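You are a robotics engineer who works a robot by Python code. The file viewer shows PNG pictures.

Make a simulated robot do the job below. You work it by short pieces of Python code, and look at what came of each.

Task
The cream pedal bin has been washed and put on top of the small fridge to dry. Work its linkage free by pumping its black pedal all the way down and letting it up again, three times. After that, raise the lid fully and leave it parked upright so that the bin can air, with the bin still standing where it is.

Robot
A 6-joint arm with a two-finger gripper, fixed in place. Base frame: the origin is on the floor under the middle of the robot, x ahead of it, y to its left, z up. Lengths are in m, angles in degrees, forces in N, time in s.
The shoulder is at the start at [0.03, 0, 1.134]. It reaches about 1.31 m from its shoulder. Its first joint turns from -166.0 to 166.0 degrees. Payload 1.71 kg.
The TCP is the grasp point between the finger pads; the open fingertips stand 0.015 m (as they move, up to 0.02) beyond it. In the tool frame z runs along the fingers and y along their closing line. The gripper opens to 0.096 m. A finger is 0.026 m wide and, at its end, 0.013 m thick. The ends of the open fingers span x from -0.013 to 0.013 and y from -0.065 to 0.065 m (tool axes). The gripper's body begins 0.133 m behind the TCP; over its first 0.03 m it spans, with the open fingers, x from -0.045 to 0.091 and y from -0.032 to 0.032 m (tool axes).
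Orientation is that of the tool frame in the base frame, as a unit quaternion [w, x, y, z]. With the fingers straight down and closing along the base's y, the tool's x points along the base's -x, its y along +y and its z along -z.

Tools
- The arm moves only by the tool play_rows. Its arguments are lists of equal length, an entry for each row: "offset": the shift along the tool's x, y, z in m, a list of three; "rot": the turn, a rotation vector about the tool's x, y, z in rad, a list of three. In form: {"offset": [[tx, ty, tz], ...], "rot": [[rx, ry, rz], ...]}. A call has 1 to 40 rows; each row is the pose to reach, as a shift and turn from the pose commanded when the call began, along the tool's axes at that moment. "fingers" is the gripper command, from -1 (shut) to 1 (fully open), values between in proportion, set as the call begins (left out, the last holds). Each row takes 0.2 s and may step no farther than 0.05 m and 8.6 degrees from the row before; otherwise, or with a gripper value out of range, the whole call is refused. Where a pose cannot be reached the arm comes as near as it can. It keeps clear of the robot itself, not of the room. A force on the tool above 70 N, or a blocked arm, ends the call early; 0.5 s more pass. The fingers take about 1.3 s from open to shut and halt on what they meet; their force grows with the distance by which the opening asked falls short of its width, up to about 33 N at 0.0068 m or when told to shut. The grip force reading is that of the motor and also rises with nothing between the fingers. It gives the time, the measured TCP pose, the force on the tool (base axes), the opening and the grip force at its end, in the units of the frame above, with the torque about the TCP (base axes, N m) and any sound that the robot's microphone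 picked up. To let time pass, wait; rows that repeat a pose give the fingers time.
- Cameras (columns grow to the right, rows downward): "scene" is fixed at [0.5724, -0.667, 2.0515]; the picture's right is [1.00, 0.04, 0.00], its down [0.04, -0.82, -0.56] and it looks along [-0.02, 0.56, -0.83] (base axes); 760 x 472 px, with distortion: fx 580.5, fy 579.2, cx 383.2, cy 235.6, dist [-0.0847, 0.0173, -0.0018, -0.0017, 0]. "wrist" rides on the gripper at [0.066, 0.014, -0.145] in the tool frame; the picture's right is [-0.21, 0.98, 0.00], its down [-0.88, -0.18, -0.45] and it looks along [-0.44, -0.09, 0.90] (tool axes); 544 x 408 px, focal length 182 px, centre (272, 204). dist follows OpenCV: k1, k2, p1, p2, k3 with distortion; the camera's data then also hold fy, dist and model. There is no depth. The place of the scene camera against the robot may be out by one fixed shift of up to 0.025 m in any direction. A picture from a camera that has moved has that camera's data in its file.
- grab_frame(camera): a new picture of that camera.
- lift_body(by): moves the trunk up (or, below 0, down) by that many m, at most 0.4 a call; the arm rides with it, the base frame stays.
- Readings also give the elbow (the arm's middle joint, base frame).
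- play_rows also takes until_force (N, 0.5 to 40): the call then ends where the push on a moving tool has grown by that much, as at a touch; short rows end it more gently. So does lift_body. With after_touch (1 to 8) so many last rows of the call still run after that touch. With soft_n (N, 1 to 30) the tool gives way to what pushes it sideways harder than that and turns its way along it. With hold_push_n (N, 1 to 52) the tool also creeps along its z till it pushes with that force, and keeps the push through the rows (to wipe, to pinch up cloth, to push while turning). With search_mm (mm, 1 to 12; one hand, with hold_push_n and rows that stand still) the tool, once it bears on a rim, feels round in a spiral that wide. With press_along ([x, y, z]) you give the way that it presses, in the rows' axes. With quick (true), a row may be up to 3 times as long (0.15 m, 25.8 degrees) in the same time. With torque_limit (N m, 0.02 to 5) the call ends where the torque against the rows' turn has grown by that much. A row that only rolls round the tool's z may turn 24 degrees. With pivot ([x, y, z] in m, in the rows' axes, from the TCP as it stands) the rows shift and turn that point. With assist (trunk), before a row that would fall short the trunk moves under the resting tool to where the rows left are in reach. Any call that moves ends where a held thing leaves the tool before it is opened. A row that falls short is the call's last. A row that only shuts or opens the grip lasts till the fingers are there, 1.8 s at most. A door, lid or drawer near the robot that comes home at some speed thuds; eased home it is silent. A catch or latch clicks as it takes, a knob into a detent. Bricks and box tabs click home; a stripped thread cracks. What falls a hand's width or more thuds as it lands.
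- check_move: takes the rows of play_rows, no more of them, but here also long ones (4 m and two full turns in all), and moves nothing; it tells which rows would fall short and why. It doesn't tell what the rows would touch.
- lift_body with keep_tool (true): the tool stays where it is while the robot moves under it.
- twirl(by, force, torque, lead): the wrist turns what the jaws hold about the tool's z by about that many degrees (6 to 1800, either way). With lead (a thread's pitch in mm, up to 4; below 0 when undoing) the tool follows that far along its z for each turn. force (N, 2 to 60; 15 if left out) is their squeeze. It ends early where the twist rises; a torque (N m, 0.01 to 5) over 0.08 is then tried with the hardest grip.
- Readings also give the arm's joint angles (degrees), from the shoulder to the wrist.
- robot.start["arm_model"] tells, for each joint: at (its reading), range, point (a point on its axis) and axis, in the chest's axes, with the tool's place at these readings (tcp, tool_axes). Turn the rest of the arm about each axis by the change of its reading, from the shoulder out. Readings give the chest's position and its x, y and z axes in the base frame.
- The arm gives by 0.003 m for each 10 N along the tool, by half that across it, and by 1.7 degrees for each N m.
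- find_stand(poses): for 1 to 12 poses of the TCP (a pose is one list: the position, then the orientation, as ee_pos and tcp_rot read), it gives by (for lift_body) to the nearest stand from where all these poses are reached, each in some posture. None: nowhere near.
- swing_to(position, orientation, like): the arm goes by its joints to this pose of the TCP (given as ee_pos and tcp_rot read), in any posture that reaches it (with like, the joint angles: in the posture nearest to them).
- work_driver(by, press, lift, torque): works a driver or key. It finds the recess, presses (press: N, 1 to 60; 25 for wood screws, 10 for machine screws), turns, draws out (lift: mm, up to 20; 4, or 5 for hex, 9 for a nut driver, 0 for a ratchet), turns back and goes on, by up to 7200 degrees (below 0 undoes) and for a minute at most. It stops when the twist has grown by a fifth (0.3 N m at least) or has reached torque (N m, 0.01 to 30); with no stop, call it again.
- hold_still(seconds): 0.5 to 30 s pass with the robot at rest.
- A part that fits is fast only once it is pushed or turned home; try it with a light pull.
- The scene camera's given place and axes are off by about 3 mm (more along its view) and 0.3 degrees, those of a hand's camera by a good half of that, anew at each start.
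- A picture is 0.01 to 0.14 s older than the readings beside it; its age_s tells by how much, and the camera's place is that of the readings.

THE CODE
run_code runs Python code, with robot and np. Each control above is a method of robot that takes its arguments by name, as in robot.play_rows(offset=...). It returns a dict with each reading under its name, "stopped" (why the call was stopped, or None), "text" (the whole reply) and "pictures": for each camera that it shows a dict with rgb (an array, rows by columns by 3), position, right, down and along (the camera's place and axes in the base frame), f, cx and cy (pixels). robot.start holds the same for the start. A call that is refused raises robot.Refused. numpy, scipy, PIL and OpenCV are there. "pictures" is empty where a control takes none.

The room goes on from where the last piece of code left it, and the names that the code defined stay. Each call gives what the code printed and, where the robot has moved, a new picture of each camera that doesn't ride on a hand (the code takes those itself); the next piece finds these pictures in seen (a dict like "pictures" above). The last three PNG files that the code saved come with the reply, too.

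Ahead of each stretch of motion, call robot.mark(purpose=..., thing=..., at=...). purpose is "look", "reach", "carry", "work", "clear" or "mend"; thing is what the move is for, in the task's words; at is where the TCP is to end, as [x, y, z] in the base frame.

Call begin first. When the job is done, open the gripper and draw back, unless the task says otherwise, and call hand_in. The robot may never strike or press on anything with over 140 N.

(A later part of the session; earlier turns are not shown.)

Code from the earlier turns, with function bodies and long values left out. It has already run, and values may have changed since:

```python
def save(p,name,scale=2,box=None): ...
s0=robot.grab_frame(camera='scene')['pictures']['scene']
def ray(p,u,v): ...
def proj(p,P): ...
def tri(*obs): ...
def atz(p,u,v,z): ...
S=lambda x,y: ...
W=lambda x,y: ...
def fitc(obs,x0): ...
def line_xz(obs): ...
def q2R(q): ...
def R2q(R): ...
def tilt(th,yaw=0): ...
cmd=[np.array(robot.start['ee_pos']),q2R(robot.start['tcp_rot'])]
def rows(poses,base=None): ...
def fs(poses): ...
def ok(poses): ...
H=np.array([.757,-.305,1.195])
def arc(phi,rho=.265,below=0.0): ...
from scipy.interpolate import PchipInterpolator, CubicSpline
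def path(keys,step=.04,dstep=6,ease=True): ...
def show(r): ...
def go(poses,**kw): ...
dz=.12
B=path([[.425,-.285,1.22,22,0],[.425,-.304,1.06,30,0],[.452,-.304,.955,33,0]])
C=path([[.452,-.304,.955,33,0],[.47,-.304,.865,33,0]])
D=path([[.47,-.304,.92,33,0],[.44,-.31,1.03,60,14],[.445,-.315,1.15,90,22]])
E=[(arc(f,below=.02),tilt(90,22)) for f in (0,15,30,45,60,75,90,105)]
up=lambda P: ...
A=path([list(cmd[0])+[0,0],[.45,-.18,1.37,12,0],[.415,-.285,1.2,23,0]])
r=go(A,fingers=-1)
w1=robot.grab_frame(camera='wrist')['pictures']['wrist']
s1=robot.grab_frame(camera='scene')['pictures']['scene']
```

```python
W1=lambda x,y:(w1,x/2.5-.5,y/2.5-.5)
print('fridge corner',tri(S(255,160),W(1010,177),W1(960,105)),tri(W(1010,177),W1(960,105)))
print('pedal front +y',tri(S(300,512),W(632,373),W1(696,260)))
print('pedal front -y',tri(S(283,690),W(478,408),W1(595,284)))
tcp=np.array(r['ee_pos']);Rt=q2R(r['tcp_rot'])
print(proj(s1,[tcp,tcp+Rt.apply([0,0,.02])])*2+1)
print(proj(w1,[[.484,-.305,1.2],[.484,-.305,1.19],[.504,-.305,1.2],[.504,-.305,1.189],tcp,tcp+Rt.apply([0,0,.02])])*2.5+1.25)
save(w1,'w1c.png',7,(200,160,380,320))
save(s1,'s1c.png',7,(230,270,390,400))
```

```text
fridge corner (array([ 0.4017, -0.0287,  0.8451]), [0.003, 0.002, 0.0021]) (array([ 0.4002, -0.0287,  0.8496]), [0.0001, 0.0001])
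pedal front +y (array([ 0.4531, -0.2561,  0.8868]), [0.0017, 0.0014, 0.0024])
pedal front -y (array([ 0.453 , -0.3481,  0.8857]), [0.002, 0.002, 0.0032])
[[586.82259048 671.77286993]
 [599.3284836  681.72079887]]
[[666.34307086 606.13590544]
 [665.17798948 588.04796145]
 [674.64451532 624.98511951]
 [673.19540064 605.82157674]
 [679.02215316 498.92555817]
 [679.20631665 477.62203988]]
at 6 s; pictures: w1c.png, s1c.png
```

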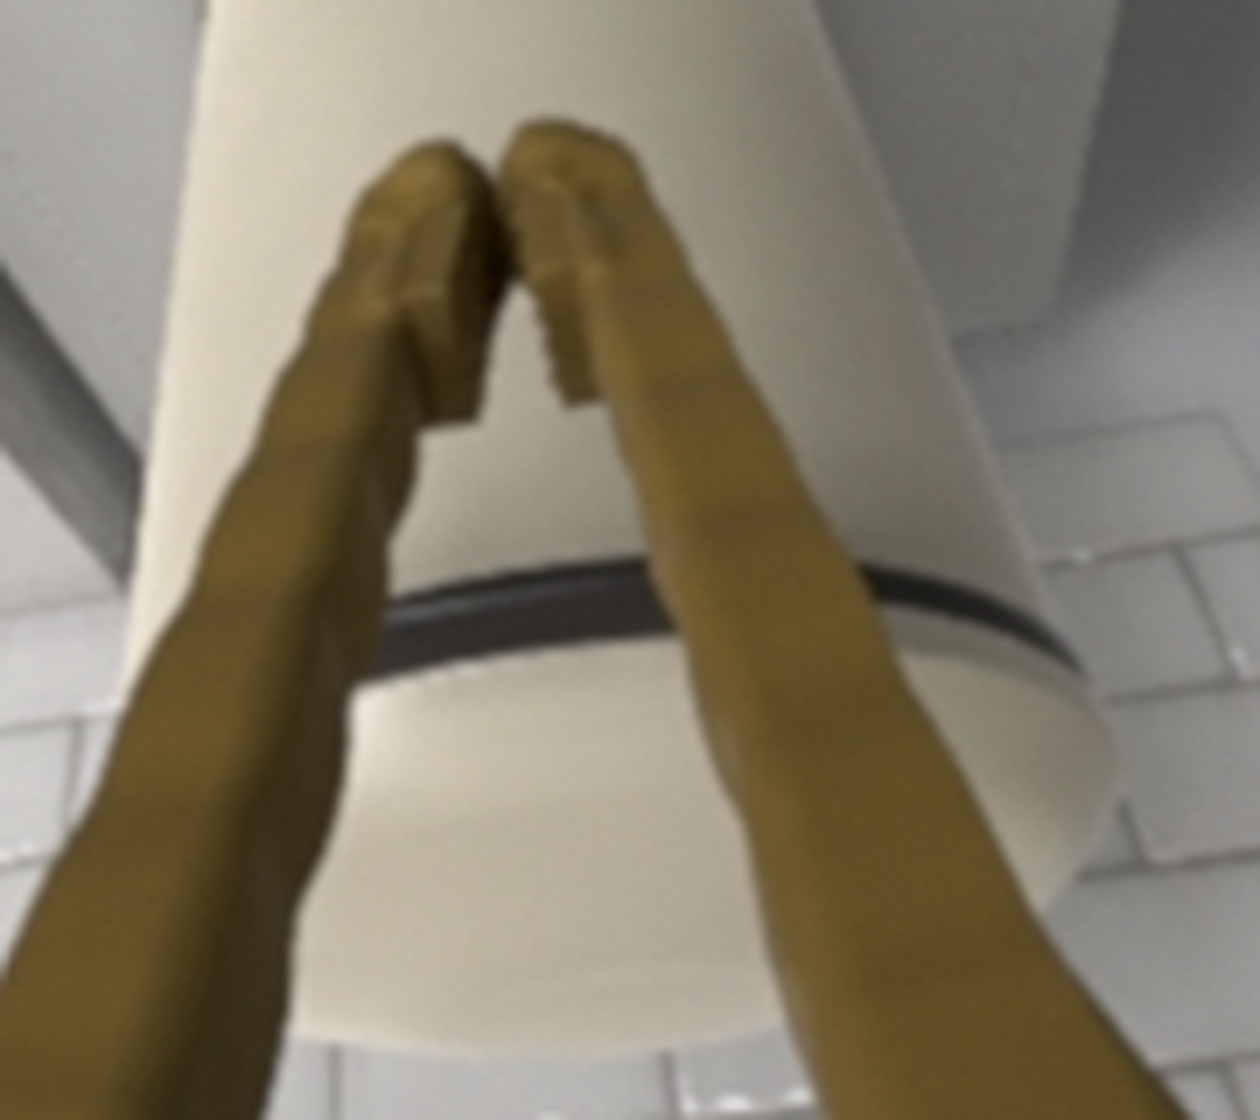

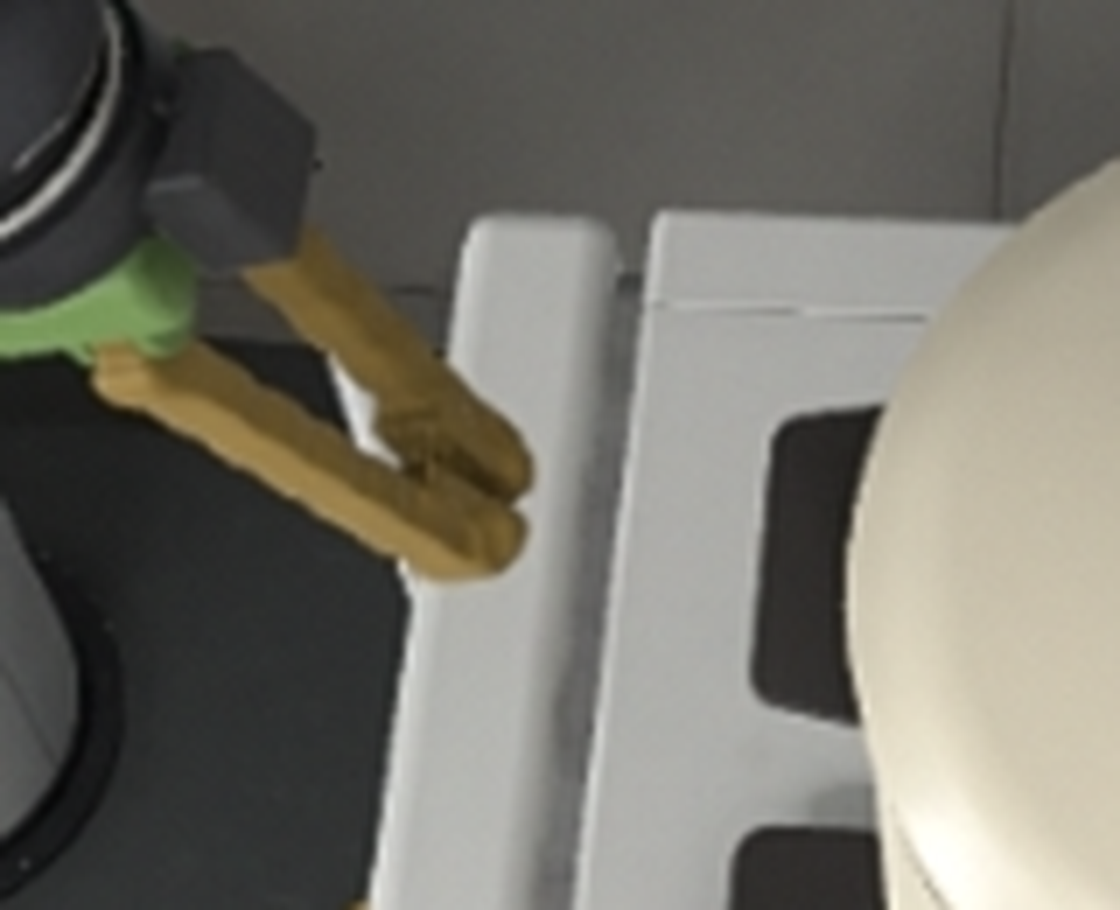

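```python
def sync(r): cmd[:]=[np.array(r['ee_pos']),q2R(r['tcp_rot'])]
sync(r)
B=path([list(cmd[0])+[23,0],[.428,-.301,1.05,31,0],[.468,-.301,.93,33,0]])
print(ok(B))
r=go(B)
def pics():
    return robot.grab_frame(camera='wrist')['pictures']['wrist'],robot.grab_frame(camera='scene')['pictures']['scene']
w2,s2=pics()
save(w2,'w2.png',2.5);save(s2,'s2.png',4,(230,260,550,472))
```

```text
would fall short: row 4 (row 4: the arm would meet the robot's body; short by 0.021 m and 1.0 degrees; another posture of the arm reaches the last pose; with assist the robot looks for a place from which the rows are in reach)
{'time': 8.3, 'stopped': None, 'ee_pos': [0.4717, -0.2991, 0.9299], 'tcp_rot': [0.285, 0.003, 0.959, 0.0], 'wrist_force': [0.3, -0.2, 0.2], 'moment': [-0.04, -0.03, -0.02], 'grip_width': 0.0, 'joint angles': [46.2, 3.8, 0.0, 142.5, 25.8, 67.2, -51.1]} []
at 8 s; pictures: scene, w2.png, s2.png
```

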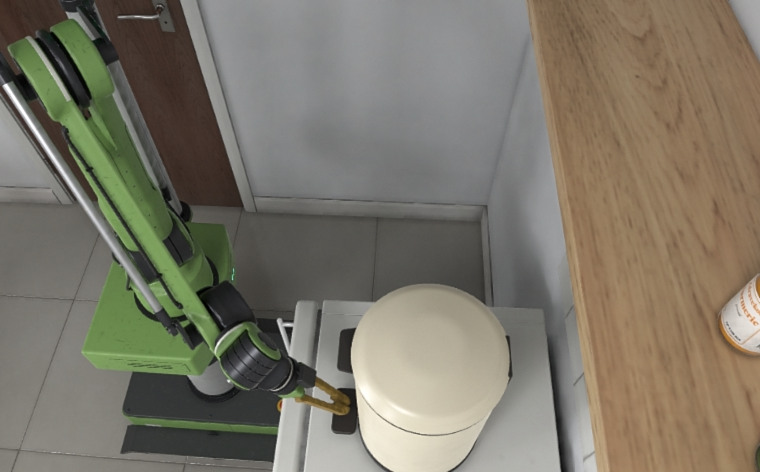

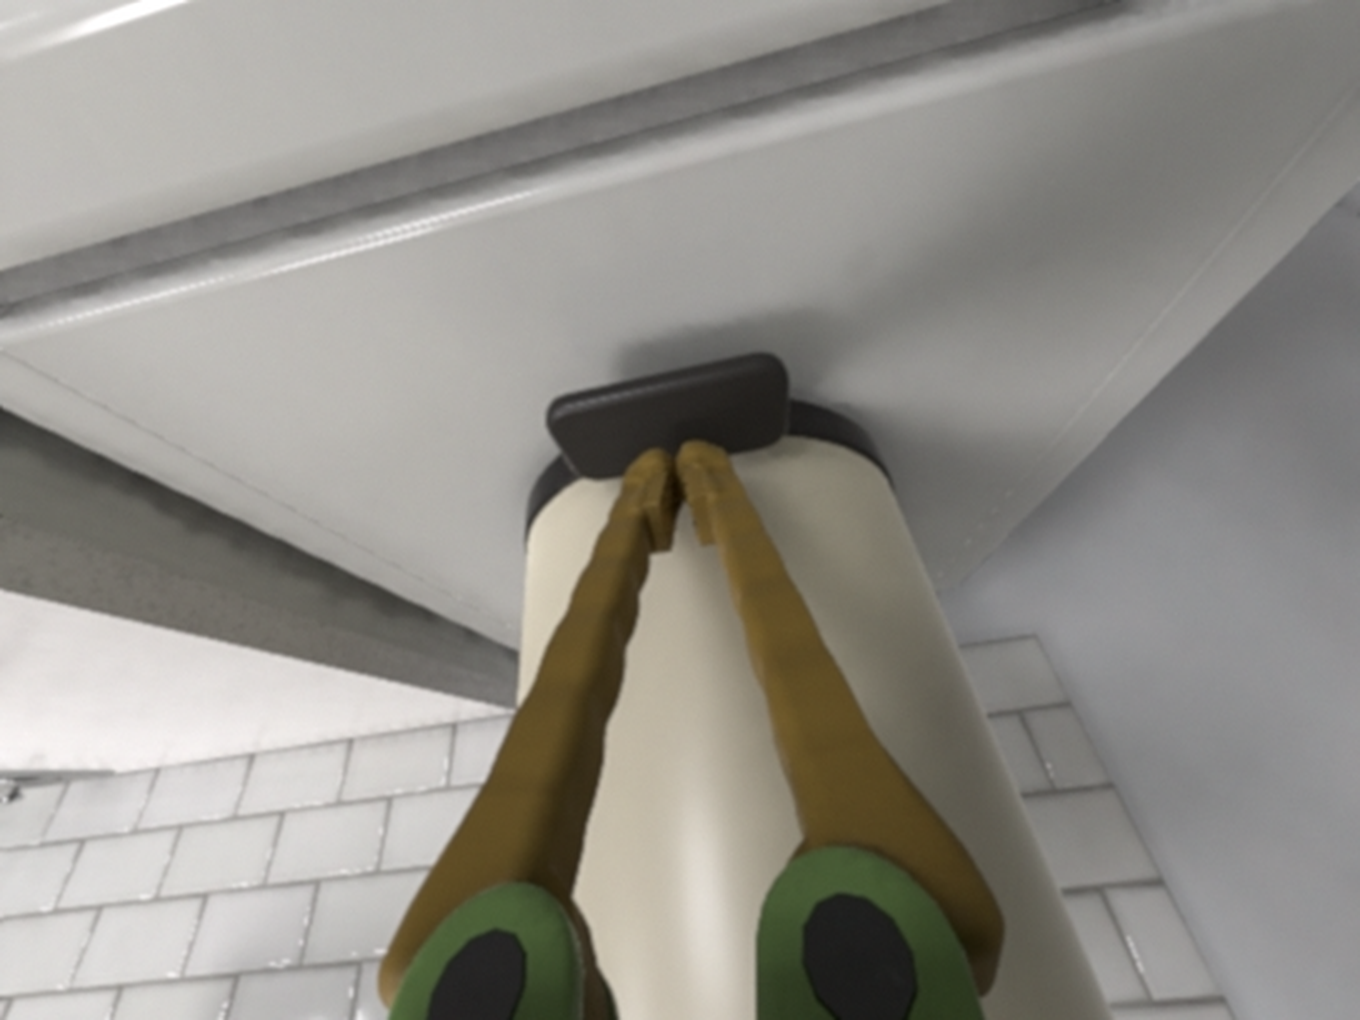

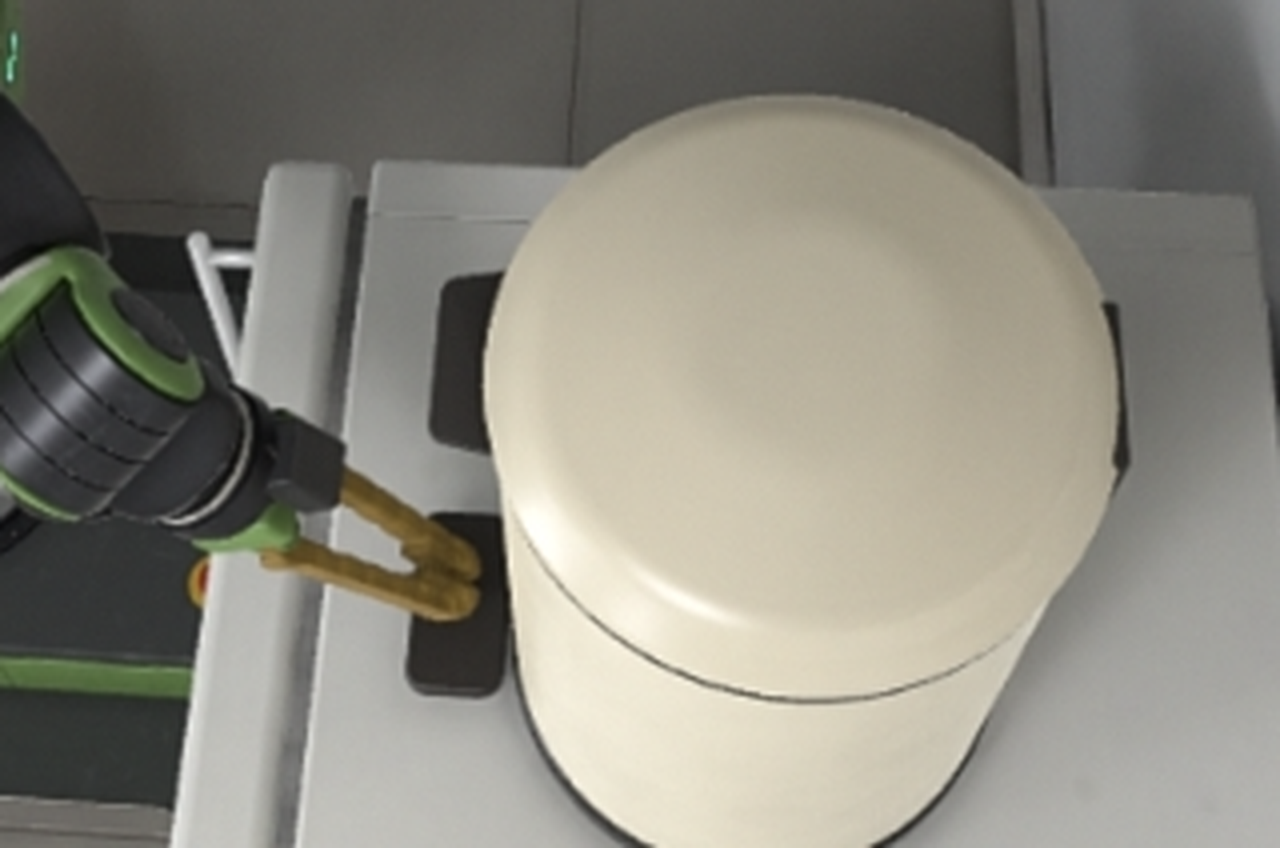

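```python
W2=lambda x,y:(w2,x/2.5-.5,y/2.5-.5)
print('pedal front lower edge',line_xz([W1(645,269),W2(660,372),W(555,390)]))
print('pedal corner',tri(W1(696,260),W2(783,349),W(632,373)),tri(W1(595,284),W2(542,402),W(478,408)))
print('fridge front edge',line_xz([W1(650,187),W2(680,165),W(600,278)]))
for z in (.885,.89,.895): print(z,atz(*W2(660,383),z).round(4),atz(*W2(750,451),z).round(4),atz(*W2(600,479),z).round(4))
for z in (.845,.85,.855): print(z,[np.linalg.norm(atz(*W2(*p),z)[:2]-[.63,-.302]).round(4) for p in ((800,400),(850,418),(555,460))])
print(ok([(cmd[0]+[0,0,-.07],cmd[1])]))
```

```text
pedal front lower edge [0.451 0.886]
pedal corner (array([ 0.452 , -0.2548,  0.8893]), [0.0012, 0.0011, 0.0012]) (array([ 0.4517, -0.3453,  0.8895]), [0.0013, 0.0017, 0.0021])
fridge front edge [0.401 0.857]
0.885 [ 0.4575 -0.3003  0.885 ] [ 0.5106 -0.2685  0.885 ] [ 0.5088 -0.3416  0.885 ]
0.89 [ 0.4528 -0.2997  0.89  ] [ 0.504  -0.2692  0.89  ] [ 0.5022 -0.3394  0.89  ]
0.895 [ 0.4482 -0.2991  0.895 ] [ 0.4973 -0.2698  0.895 ] [ 0.4956 -0.3372  0.895 ]
0.845 [np.float64(0.1224), np.float64(0.125), np.float64(0.1211)]
0.85 [np.float64(0.1264), np.float64(0.1273), np.float64(0.1241)]
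0.855 [np.float64(0.1304), np.float64(0.1299), np.float64(0.1274)]
every row is in reach
at 8 s; pictures: scene
```

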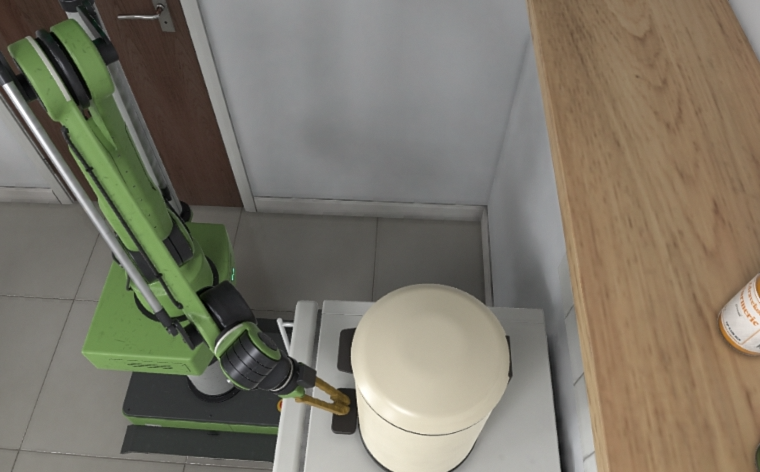

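```python
sync(r);Rp=cmd[1]
def line(p,step=.005,R=None):
    p=np.array(p,float);n=max(1,int(np.ceil(np.linalg.norm(p-cmd[0])/step)))
    return [(cmd[0]+(p-cmd[0])*(i+1)/n,R or cmd[1]) for i in range(n)]
robot.mark(purpose='work',thing='black pedal: first pump, down',at=[.471,-.3,.882])
r=go(line([.471,-.3,.895]),until_force=25);print(r['text'])
w3,s3=pics();save(w3,'w3.png',2)
```

```text
{'time': 10.2, 'stopped': None, 'ee_pos': [0.4713, -0.2991, 0.8973], 'tcp_rot': [0.286, 0.004, 0.958, 0.0], 'wrist_force': [5.1, 2.3, 10.8], 'moment': [0.04, -0.09, -0.02], 'grip_width': 0.0, 'joint angles': [46.5, 8.6, 0.0, 148.8, 26.2, 67.2, -51.4]} []
time: 10.2
ee_pos: [0.4713, -0.2991, 0.8973]
tcp_rot: [0.286, 0.004, 0.958, 0.0]
wrist_force: [5.1, 2.3, 10.8]
moment: [0.04, -0.09, -0.02]
grip_width: 0.0
grasp_force: 28.2
joint angles: [46.5, 8.6, 0.0, 148.8, 26.2, 67.2, -51.4]
elbow: [0.0793, -0.0539, 1.5096]
joints allow a turn about the tool's z of: [220.0, -120.0]
trunk travel left (down, up): [-0.181, 0.209]
chest position: [0.0157, 0.0006, 1.0138]
chest axes: [[0.9999, 0.0, -0.0155], [0.0, 1.0, -0.0003], [0.0155, 0.0003, 0.9999]]
at 10 s; pictures: scene, w3.png
```

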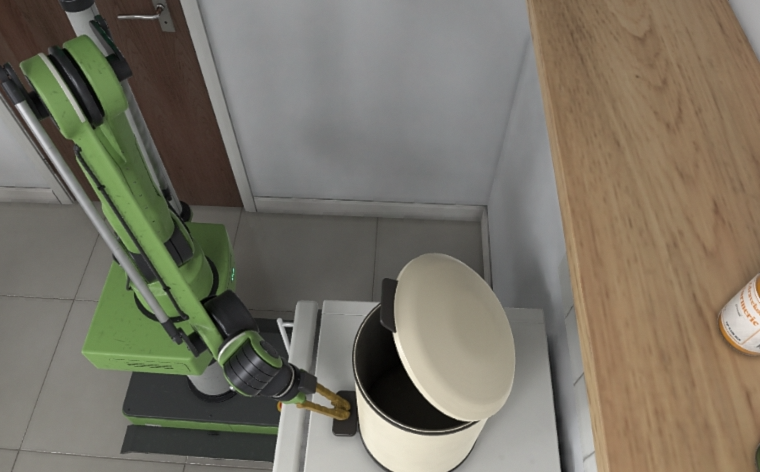

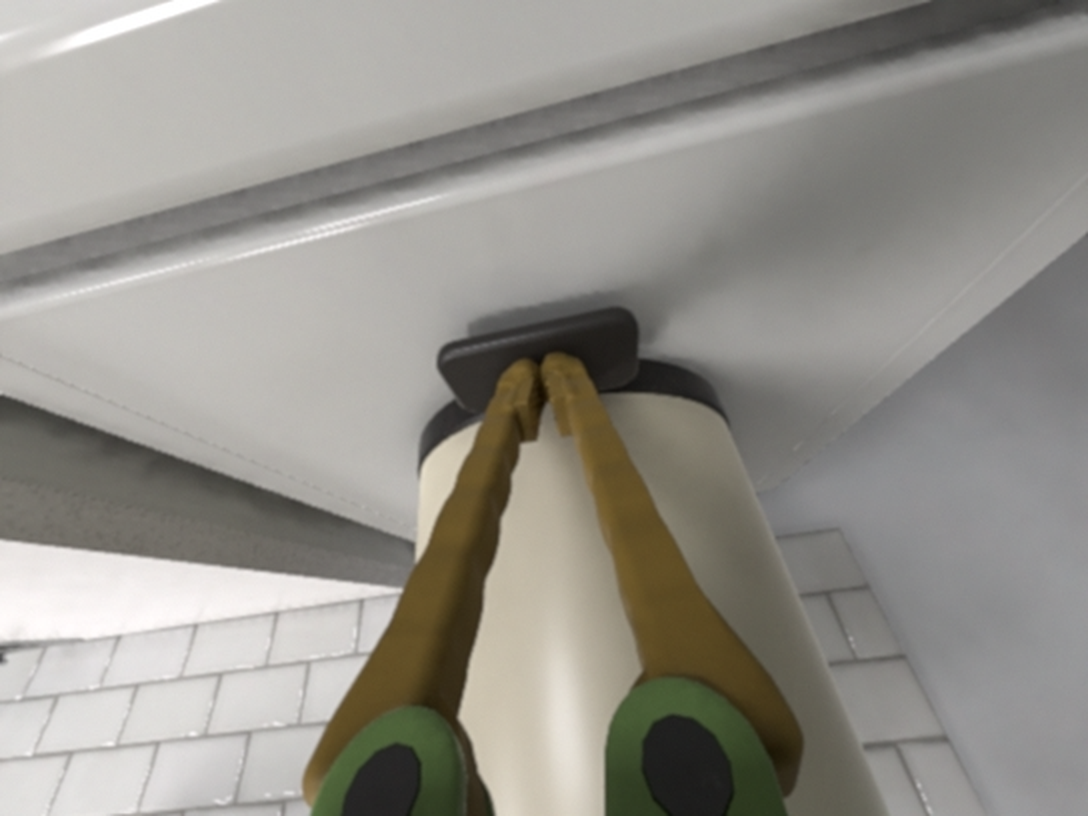

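```python
r=go(line([.473,-.2995,.873],step=.002),until_force=9);print(r['text'])
w4,s4=pics();save(w4,'w4.png',2);save(s4,'s4.png',4,(260,220,580,472))
for f in range(0,120,10): print(f,proj(s0,[arc(f,.273,-.005)])[0].round(1))
```

```text
{'time': 12.5, 'stopped': "stopped in row 9: the force on the tool changed by as much as was asked; the commanded pose now lies on the row's line, as far along as the tool got", 'ee_pos': [0.47, -0.3009, 0.8864], 'tcp_rot': [0.285, 0.004, 0.958, 0.0], 'wrist_force': [0.6, 1.3, 2.7], 'moment': [-0.01, 0.0, 0.04], 'grip_width': 0.0, 'joint angles': [46.4, 10.4, 0.0, 150.9, 26.1, 67.2, -51.3]} ['heard: click']
time: 12.5
ee_pos: [0.47, -0.3009, 0.8864]
tcp_rot: [0.285, 0.004, 0.958, 0.0]
wrist_force: [0.6, 1.3, 2.7]
moment: [-0.01, 0.0, 0.04]
grip_width: 0.0
grasp_force: 28.1
joint angles: [46.4, 10.4, 0.0, 150.9, 26.1, 67.2, -51.3]
elbow: [0.0917, -0.0643, 1.5062]
joints allow a turn about the tool's z of: [220.0, -120.0]
trunk travel left (down, up): [-0.181, 0.209]
chest position: [0.0157, 0.0004, 1.0137]
chest axes: [[0.9999, 0.0, -0.0155], [0.0, 1.0, -0.0001], [0.0155, 0.0001, 0.9999]]
heard: click
stopped in row 9: the force on the tool changed by as much as was asked; the commanded pose now lies on the row's line, as far along as the tool got
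0 [336.9 349.1]
10 [338.1 336.7]
20 [345.2 323.8]
30 [358.6 310.9]
40 [378.8 298.4]
50 [405.7 287.1]
60 [438.4 277.7]
70 [475.8 270.9]
80 [515.9 267.3]
90 [556.2 267.2]
100 [594.3 270.6]
110 [628.  277.4]
at 13 s; pictures: scene, w4.png, s4.png
```

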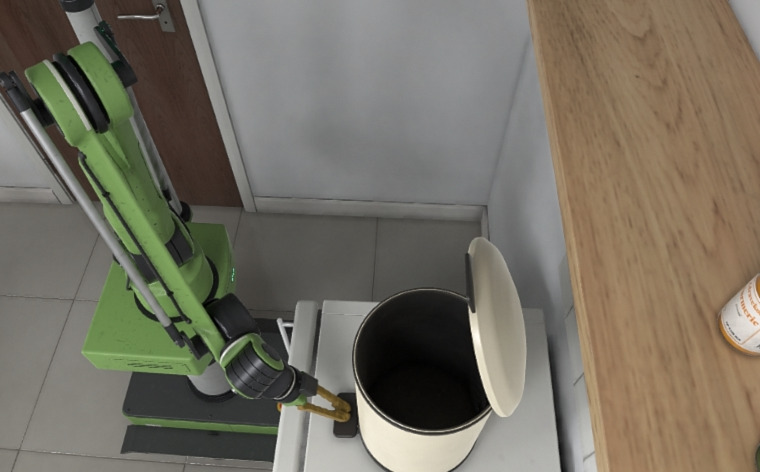

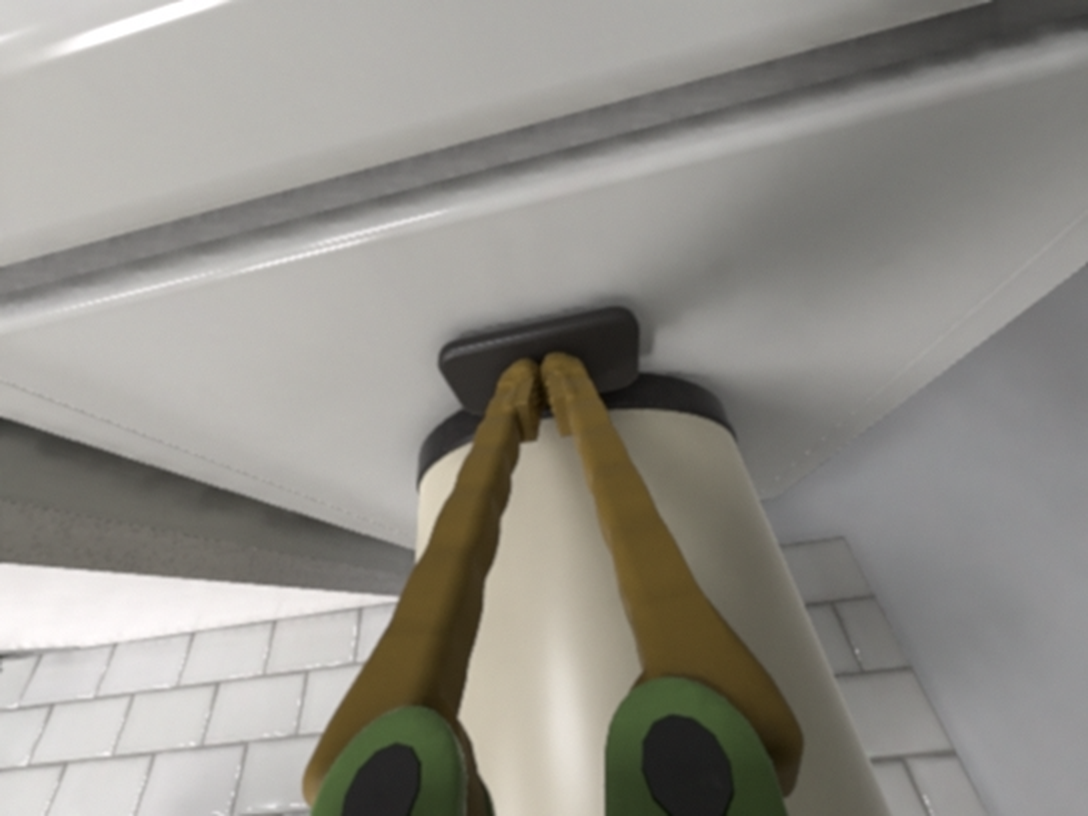

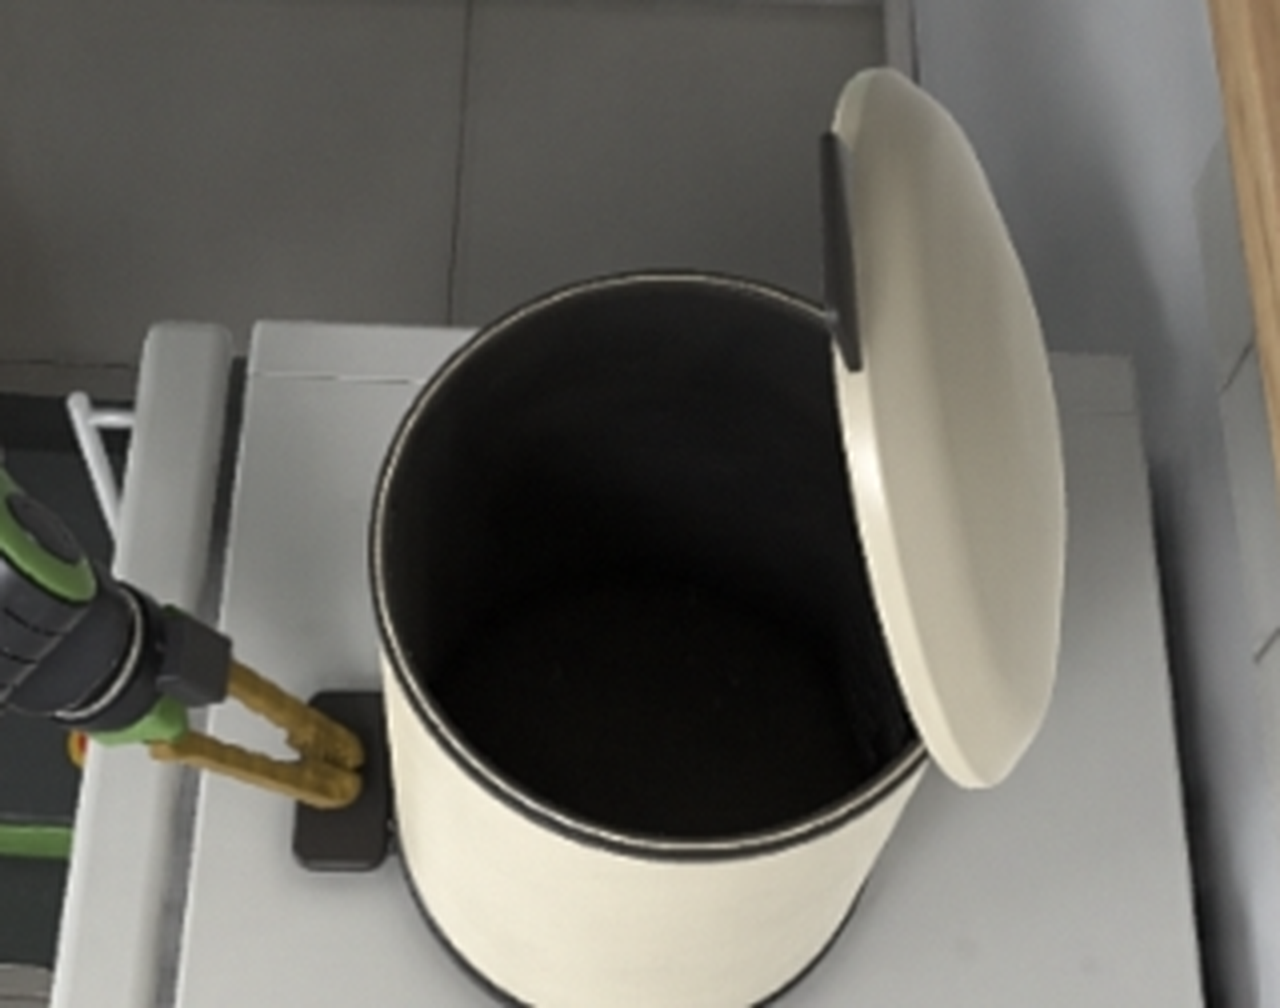

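```python
r=go(line(cmd[0]+[0,0,-.003],step=.002));print(r['text'])
```

```text
{'time': 13.1, 'stopped': None, 'ee_pos': [0.4702, -0.2997, 0.8849], 'tcp_rot': [0.288, 0.003, 0.958, 0.002], 'wrist_force': [5.2, 2.8, 16.8], 'moment': [0.04, -0.2, 0.02], 'grip_width': 0.0, 'joint angles': [46.6, 10.6, 0.0, 151.2, 26.4, 67.2, -51.5]} []
time: 13.1
ee_pos: [0.4702, -0.2997, 0.8849]
tcp_rot: [0.288, 0.003, 0.958, 0.002]
wrist_force: [5.2, 2.8, 16.8]
moment: [0.04, -0.2, 0.02]
grip_width: 0.0
grasp_force: 28.0
joint angles: [46.6, 10.6, 0.0, 151.2, 26.4, 67.2, -51.5]
elbow: [0.0918, -0.0679, 1.5052]
joints allow a turn about the tool's z of: [220.0, -120.0]
trunk travel left (down, up): [-0.181, 0.209]
chest position: [0.0155, 0.0007, 1.014]
chest axes: [[0.9999, 0.0, -0.0153], [0.0, 1.0, -0.0005], [0.0153, 0.0005, 0.9999]]
at 13 s; pictures: scene
```

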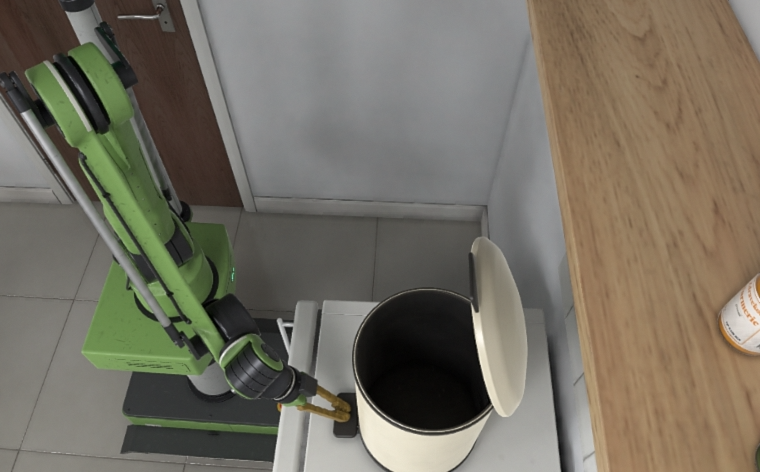

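```python
bottom=cmd[0].copy();top=bottom+[0,0,.042]
robot.mark(purpose='work',thing='black pedal: first pump, let up',at=[.47,-.3,.924])
r=go(line(top,step=.005));print(r['text'])
w5,s5=pics();save(w5,'w5.png',2.5)
```

```text
{'time': 15.4, 'stopped': None, 'ee_pos': [0.4698, -0.2991, 0.9228], 'tcp_rot': [0.286, 0.004, 0.958, 0.001], 'wrist_force': [0.7, -0.4, 0.6], 'moment': [0.03, 0.01, -0.05], 'grip_width': 0.0, 'joint angles': [46.5, 4.6, 0.0, 143.7, 26.1, 67.3, -51.4]} ['heard: thud']
time: 15.4
ee_pos: [0.4698, -0.2991, 0.9228]
tcp_rot: [0.286, 0.004, 0.958, 0.001]
wrist_force: [0.7, -0.4, 0.6]
moment: [0.03, 0.01, -0.05]
grip_width: 0.0
grasp_force: 30.2
joint angles: [46.5, 4.6, 0.0, 143.7, 26.1, 67.3, -51.4]
elbow: [0.0602, -0.0287, 1.5107]
joints allow a turn about the tool's z of: [220.0, -120.0]
trunk travel left (down, up): [-0.181, 0.209]
chest position: [0.0159, 0.0003, 1.0138]
chest axes: [[0.9999, 0.0, -0.0157], [0.0, 1.0, 0.0], [0.0157, 0.0, 0.9999]]
heard: thud
at 15 s; pictures: scene, w5.png
```

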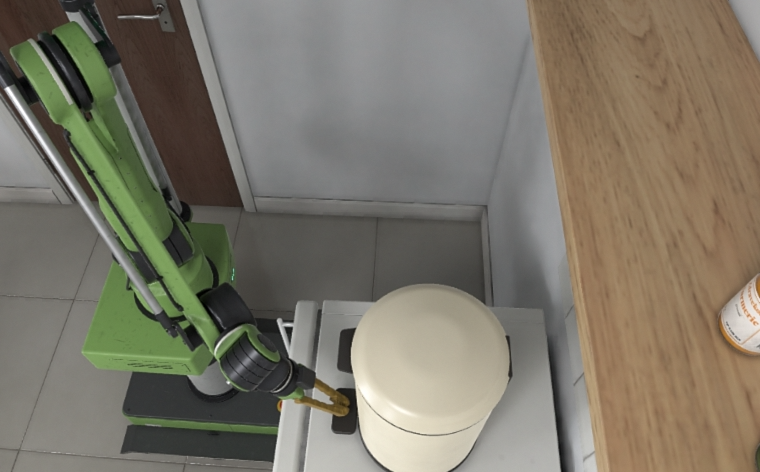

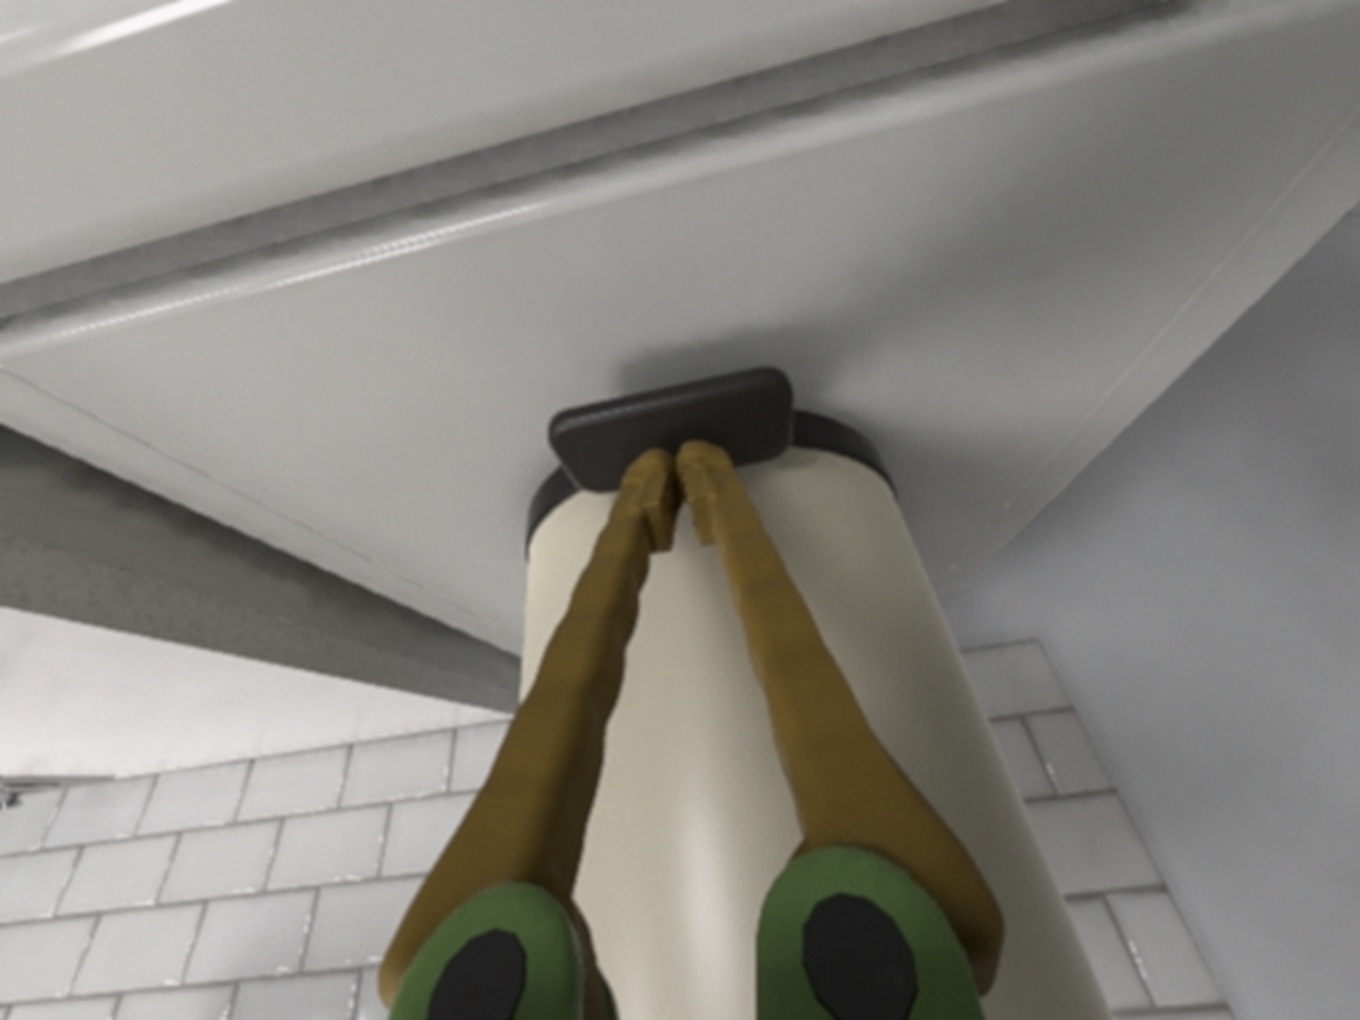

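```python
def stroke(a,b,fr): return [(a+(b-a)*f,cmd[1]) for f in fr]
dn=np.cumsum([4,5,5,5,5,5,4,3,3,2,1.5])/42
upf=np.cumsum([4,5,5,5,4,3,2,1.5,1.5,1.5,1.5,2,3,3])/42
robot.mark(purpose='work',thing='black pedal: second pump, down',at=[.47,-.3,.885])
r=go(stroke(top,bottom,dn))
```

```text
{'time': 17.7, 'stopped': None, 'ee_pos': [0.4693, -0.301, 0.8859], 'tcp_rot': [0.287, 0.004, 0.958, -0.001], 'wrist_force': [1.7, -1.3, 16.5], 'moment': [-0.04, -0.08, -0.02], 'grip_width': 0.0, 'joint angles': [46.5, 10.6, 0.0, 151.2, 26.2, 67.1, -51.4]} ['heard: click']
at 18 s; pictures: scene
```

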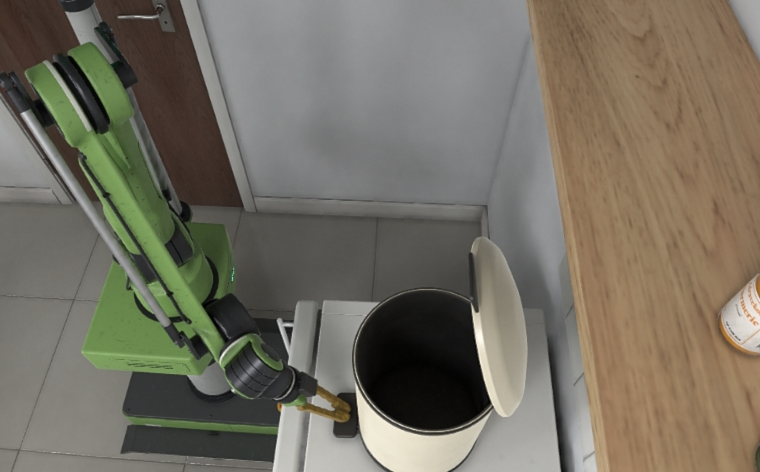

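```python
robot.mark(purpose='work',thing='black pedal: second pump, let up',at=[.47,-.3,.923])
r=go(stroke(bottom,top,upf))
```

```text
{'time': 21.0, 'stopped': None, 'ee_pos': [0.4714, -0.3003, 0.925], 'tcp_rot': [0.285, 0.003, 0.958, 0.001], 'wrist_force': [-0.3, 0.0, -0.4], 'moment': [0.0, -0.01, 0.03], 'grip_width': 0.0, 'joint angles': [46.4, 4.7, 0.0, 143.7, 26.1, 67.2, -51.4]} ['heard: thud']
at 21 s; pictures: scene
```

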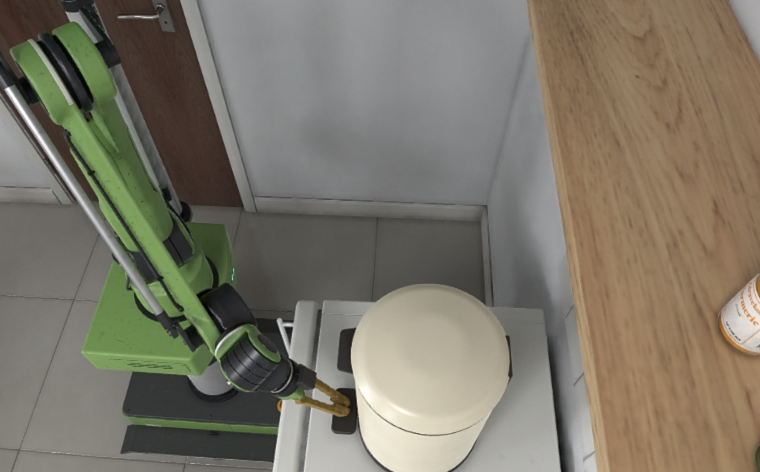

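```python
robot.mark(purpose='work',thing='black pedal: third pump, down',at=[.47,-.3,.885])
r=go(stroke(top,bottom,dn))
w6,s6=pics()
```

```text
{'time': 23.3, 'stopped': None, 'ee_pos': [0.4711, -0.2992, 0.8854], 'tcp_rot': [0.288, 0.004, 0.957, 0.001], 'wrist_force': [5.7, 2.9, 21.4], 'moment': [0.06, -0.18, 0.01], 'grip_width': 0.0, 'joint angles': [46.5, 10.7, 0.0, 151.3, 26.5, 67.1, -51.5]} ['heard: click']
at 23 s; pictures: scene
```

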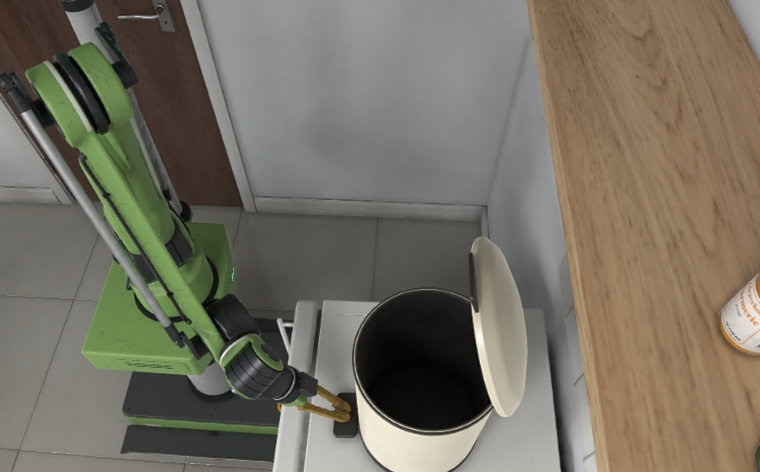

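```python
robot.mark(purpose='work',thing='black pedal: third pump, let up',at=[.47,-.3,.923])
upf=np.cumsum([4,5,5,4,3,2,1.5,1.5,1,1,1,1,1,1,1,1,1,1.5,2.5,3])/42
r=go(stroke(bottom,top,upf))
w7,s7=pics()
save(s3,'s3c.png',5,(320,220,560,450));save(s6,'s6c.png',5,(320,220,560,450));save(s7,'s7c.png',5,(320,220,560,450))
```

```text
{'time': 27.6, 'stopped': None, 'ee_pos': [0.4701, -0.3001, 0.9241], 'tcp_rot': [0.285, 0.004, 0.958, 0.0], 'wrist_force': [0.1, 0.3, -0.5], 'moment': [-0.03, 0.01, 0.02], 'grip_width': 0.0, 'joint angles': [46.4, 4.8, 0.0, 143.8, 26.0, 67.2, -51.3]} ['heard: thud']
at 28 s; pictures: scene, s3c.png, s6c.png, s7c.png
```

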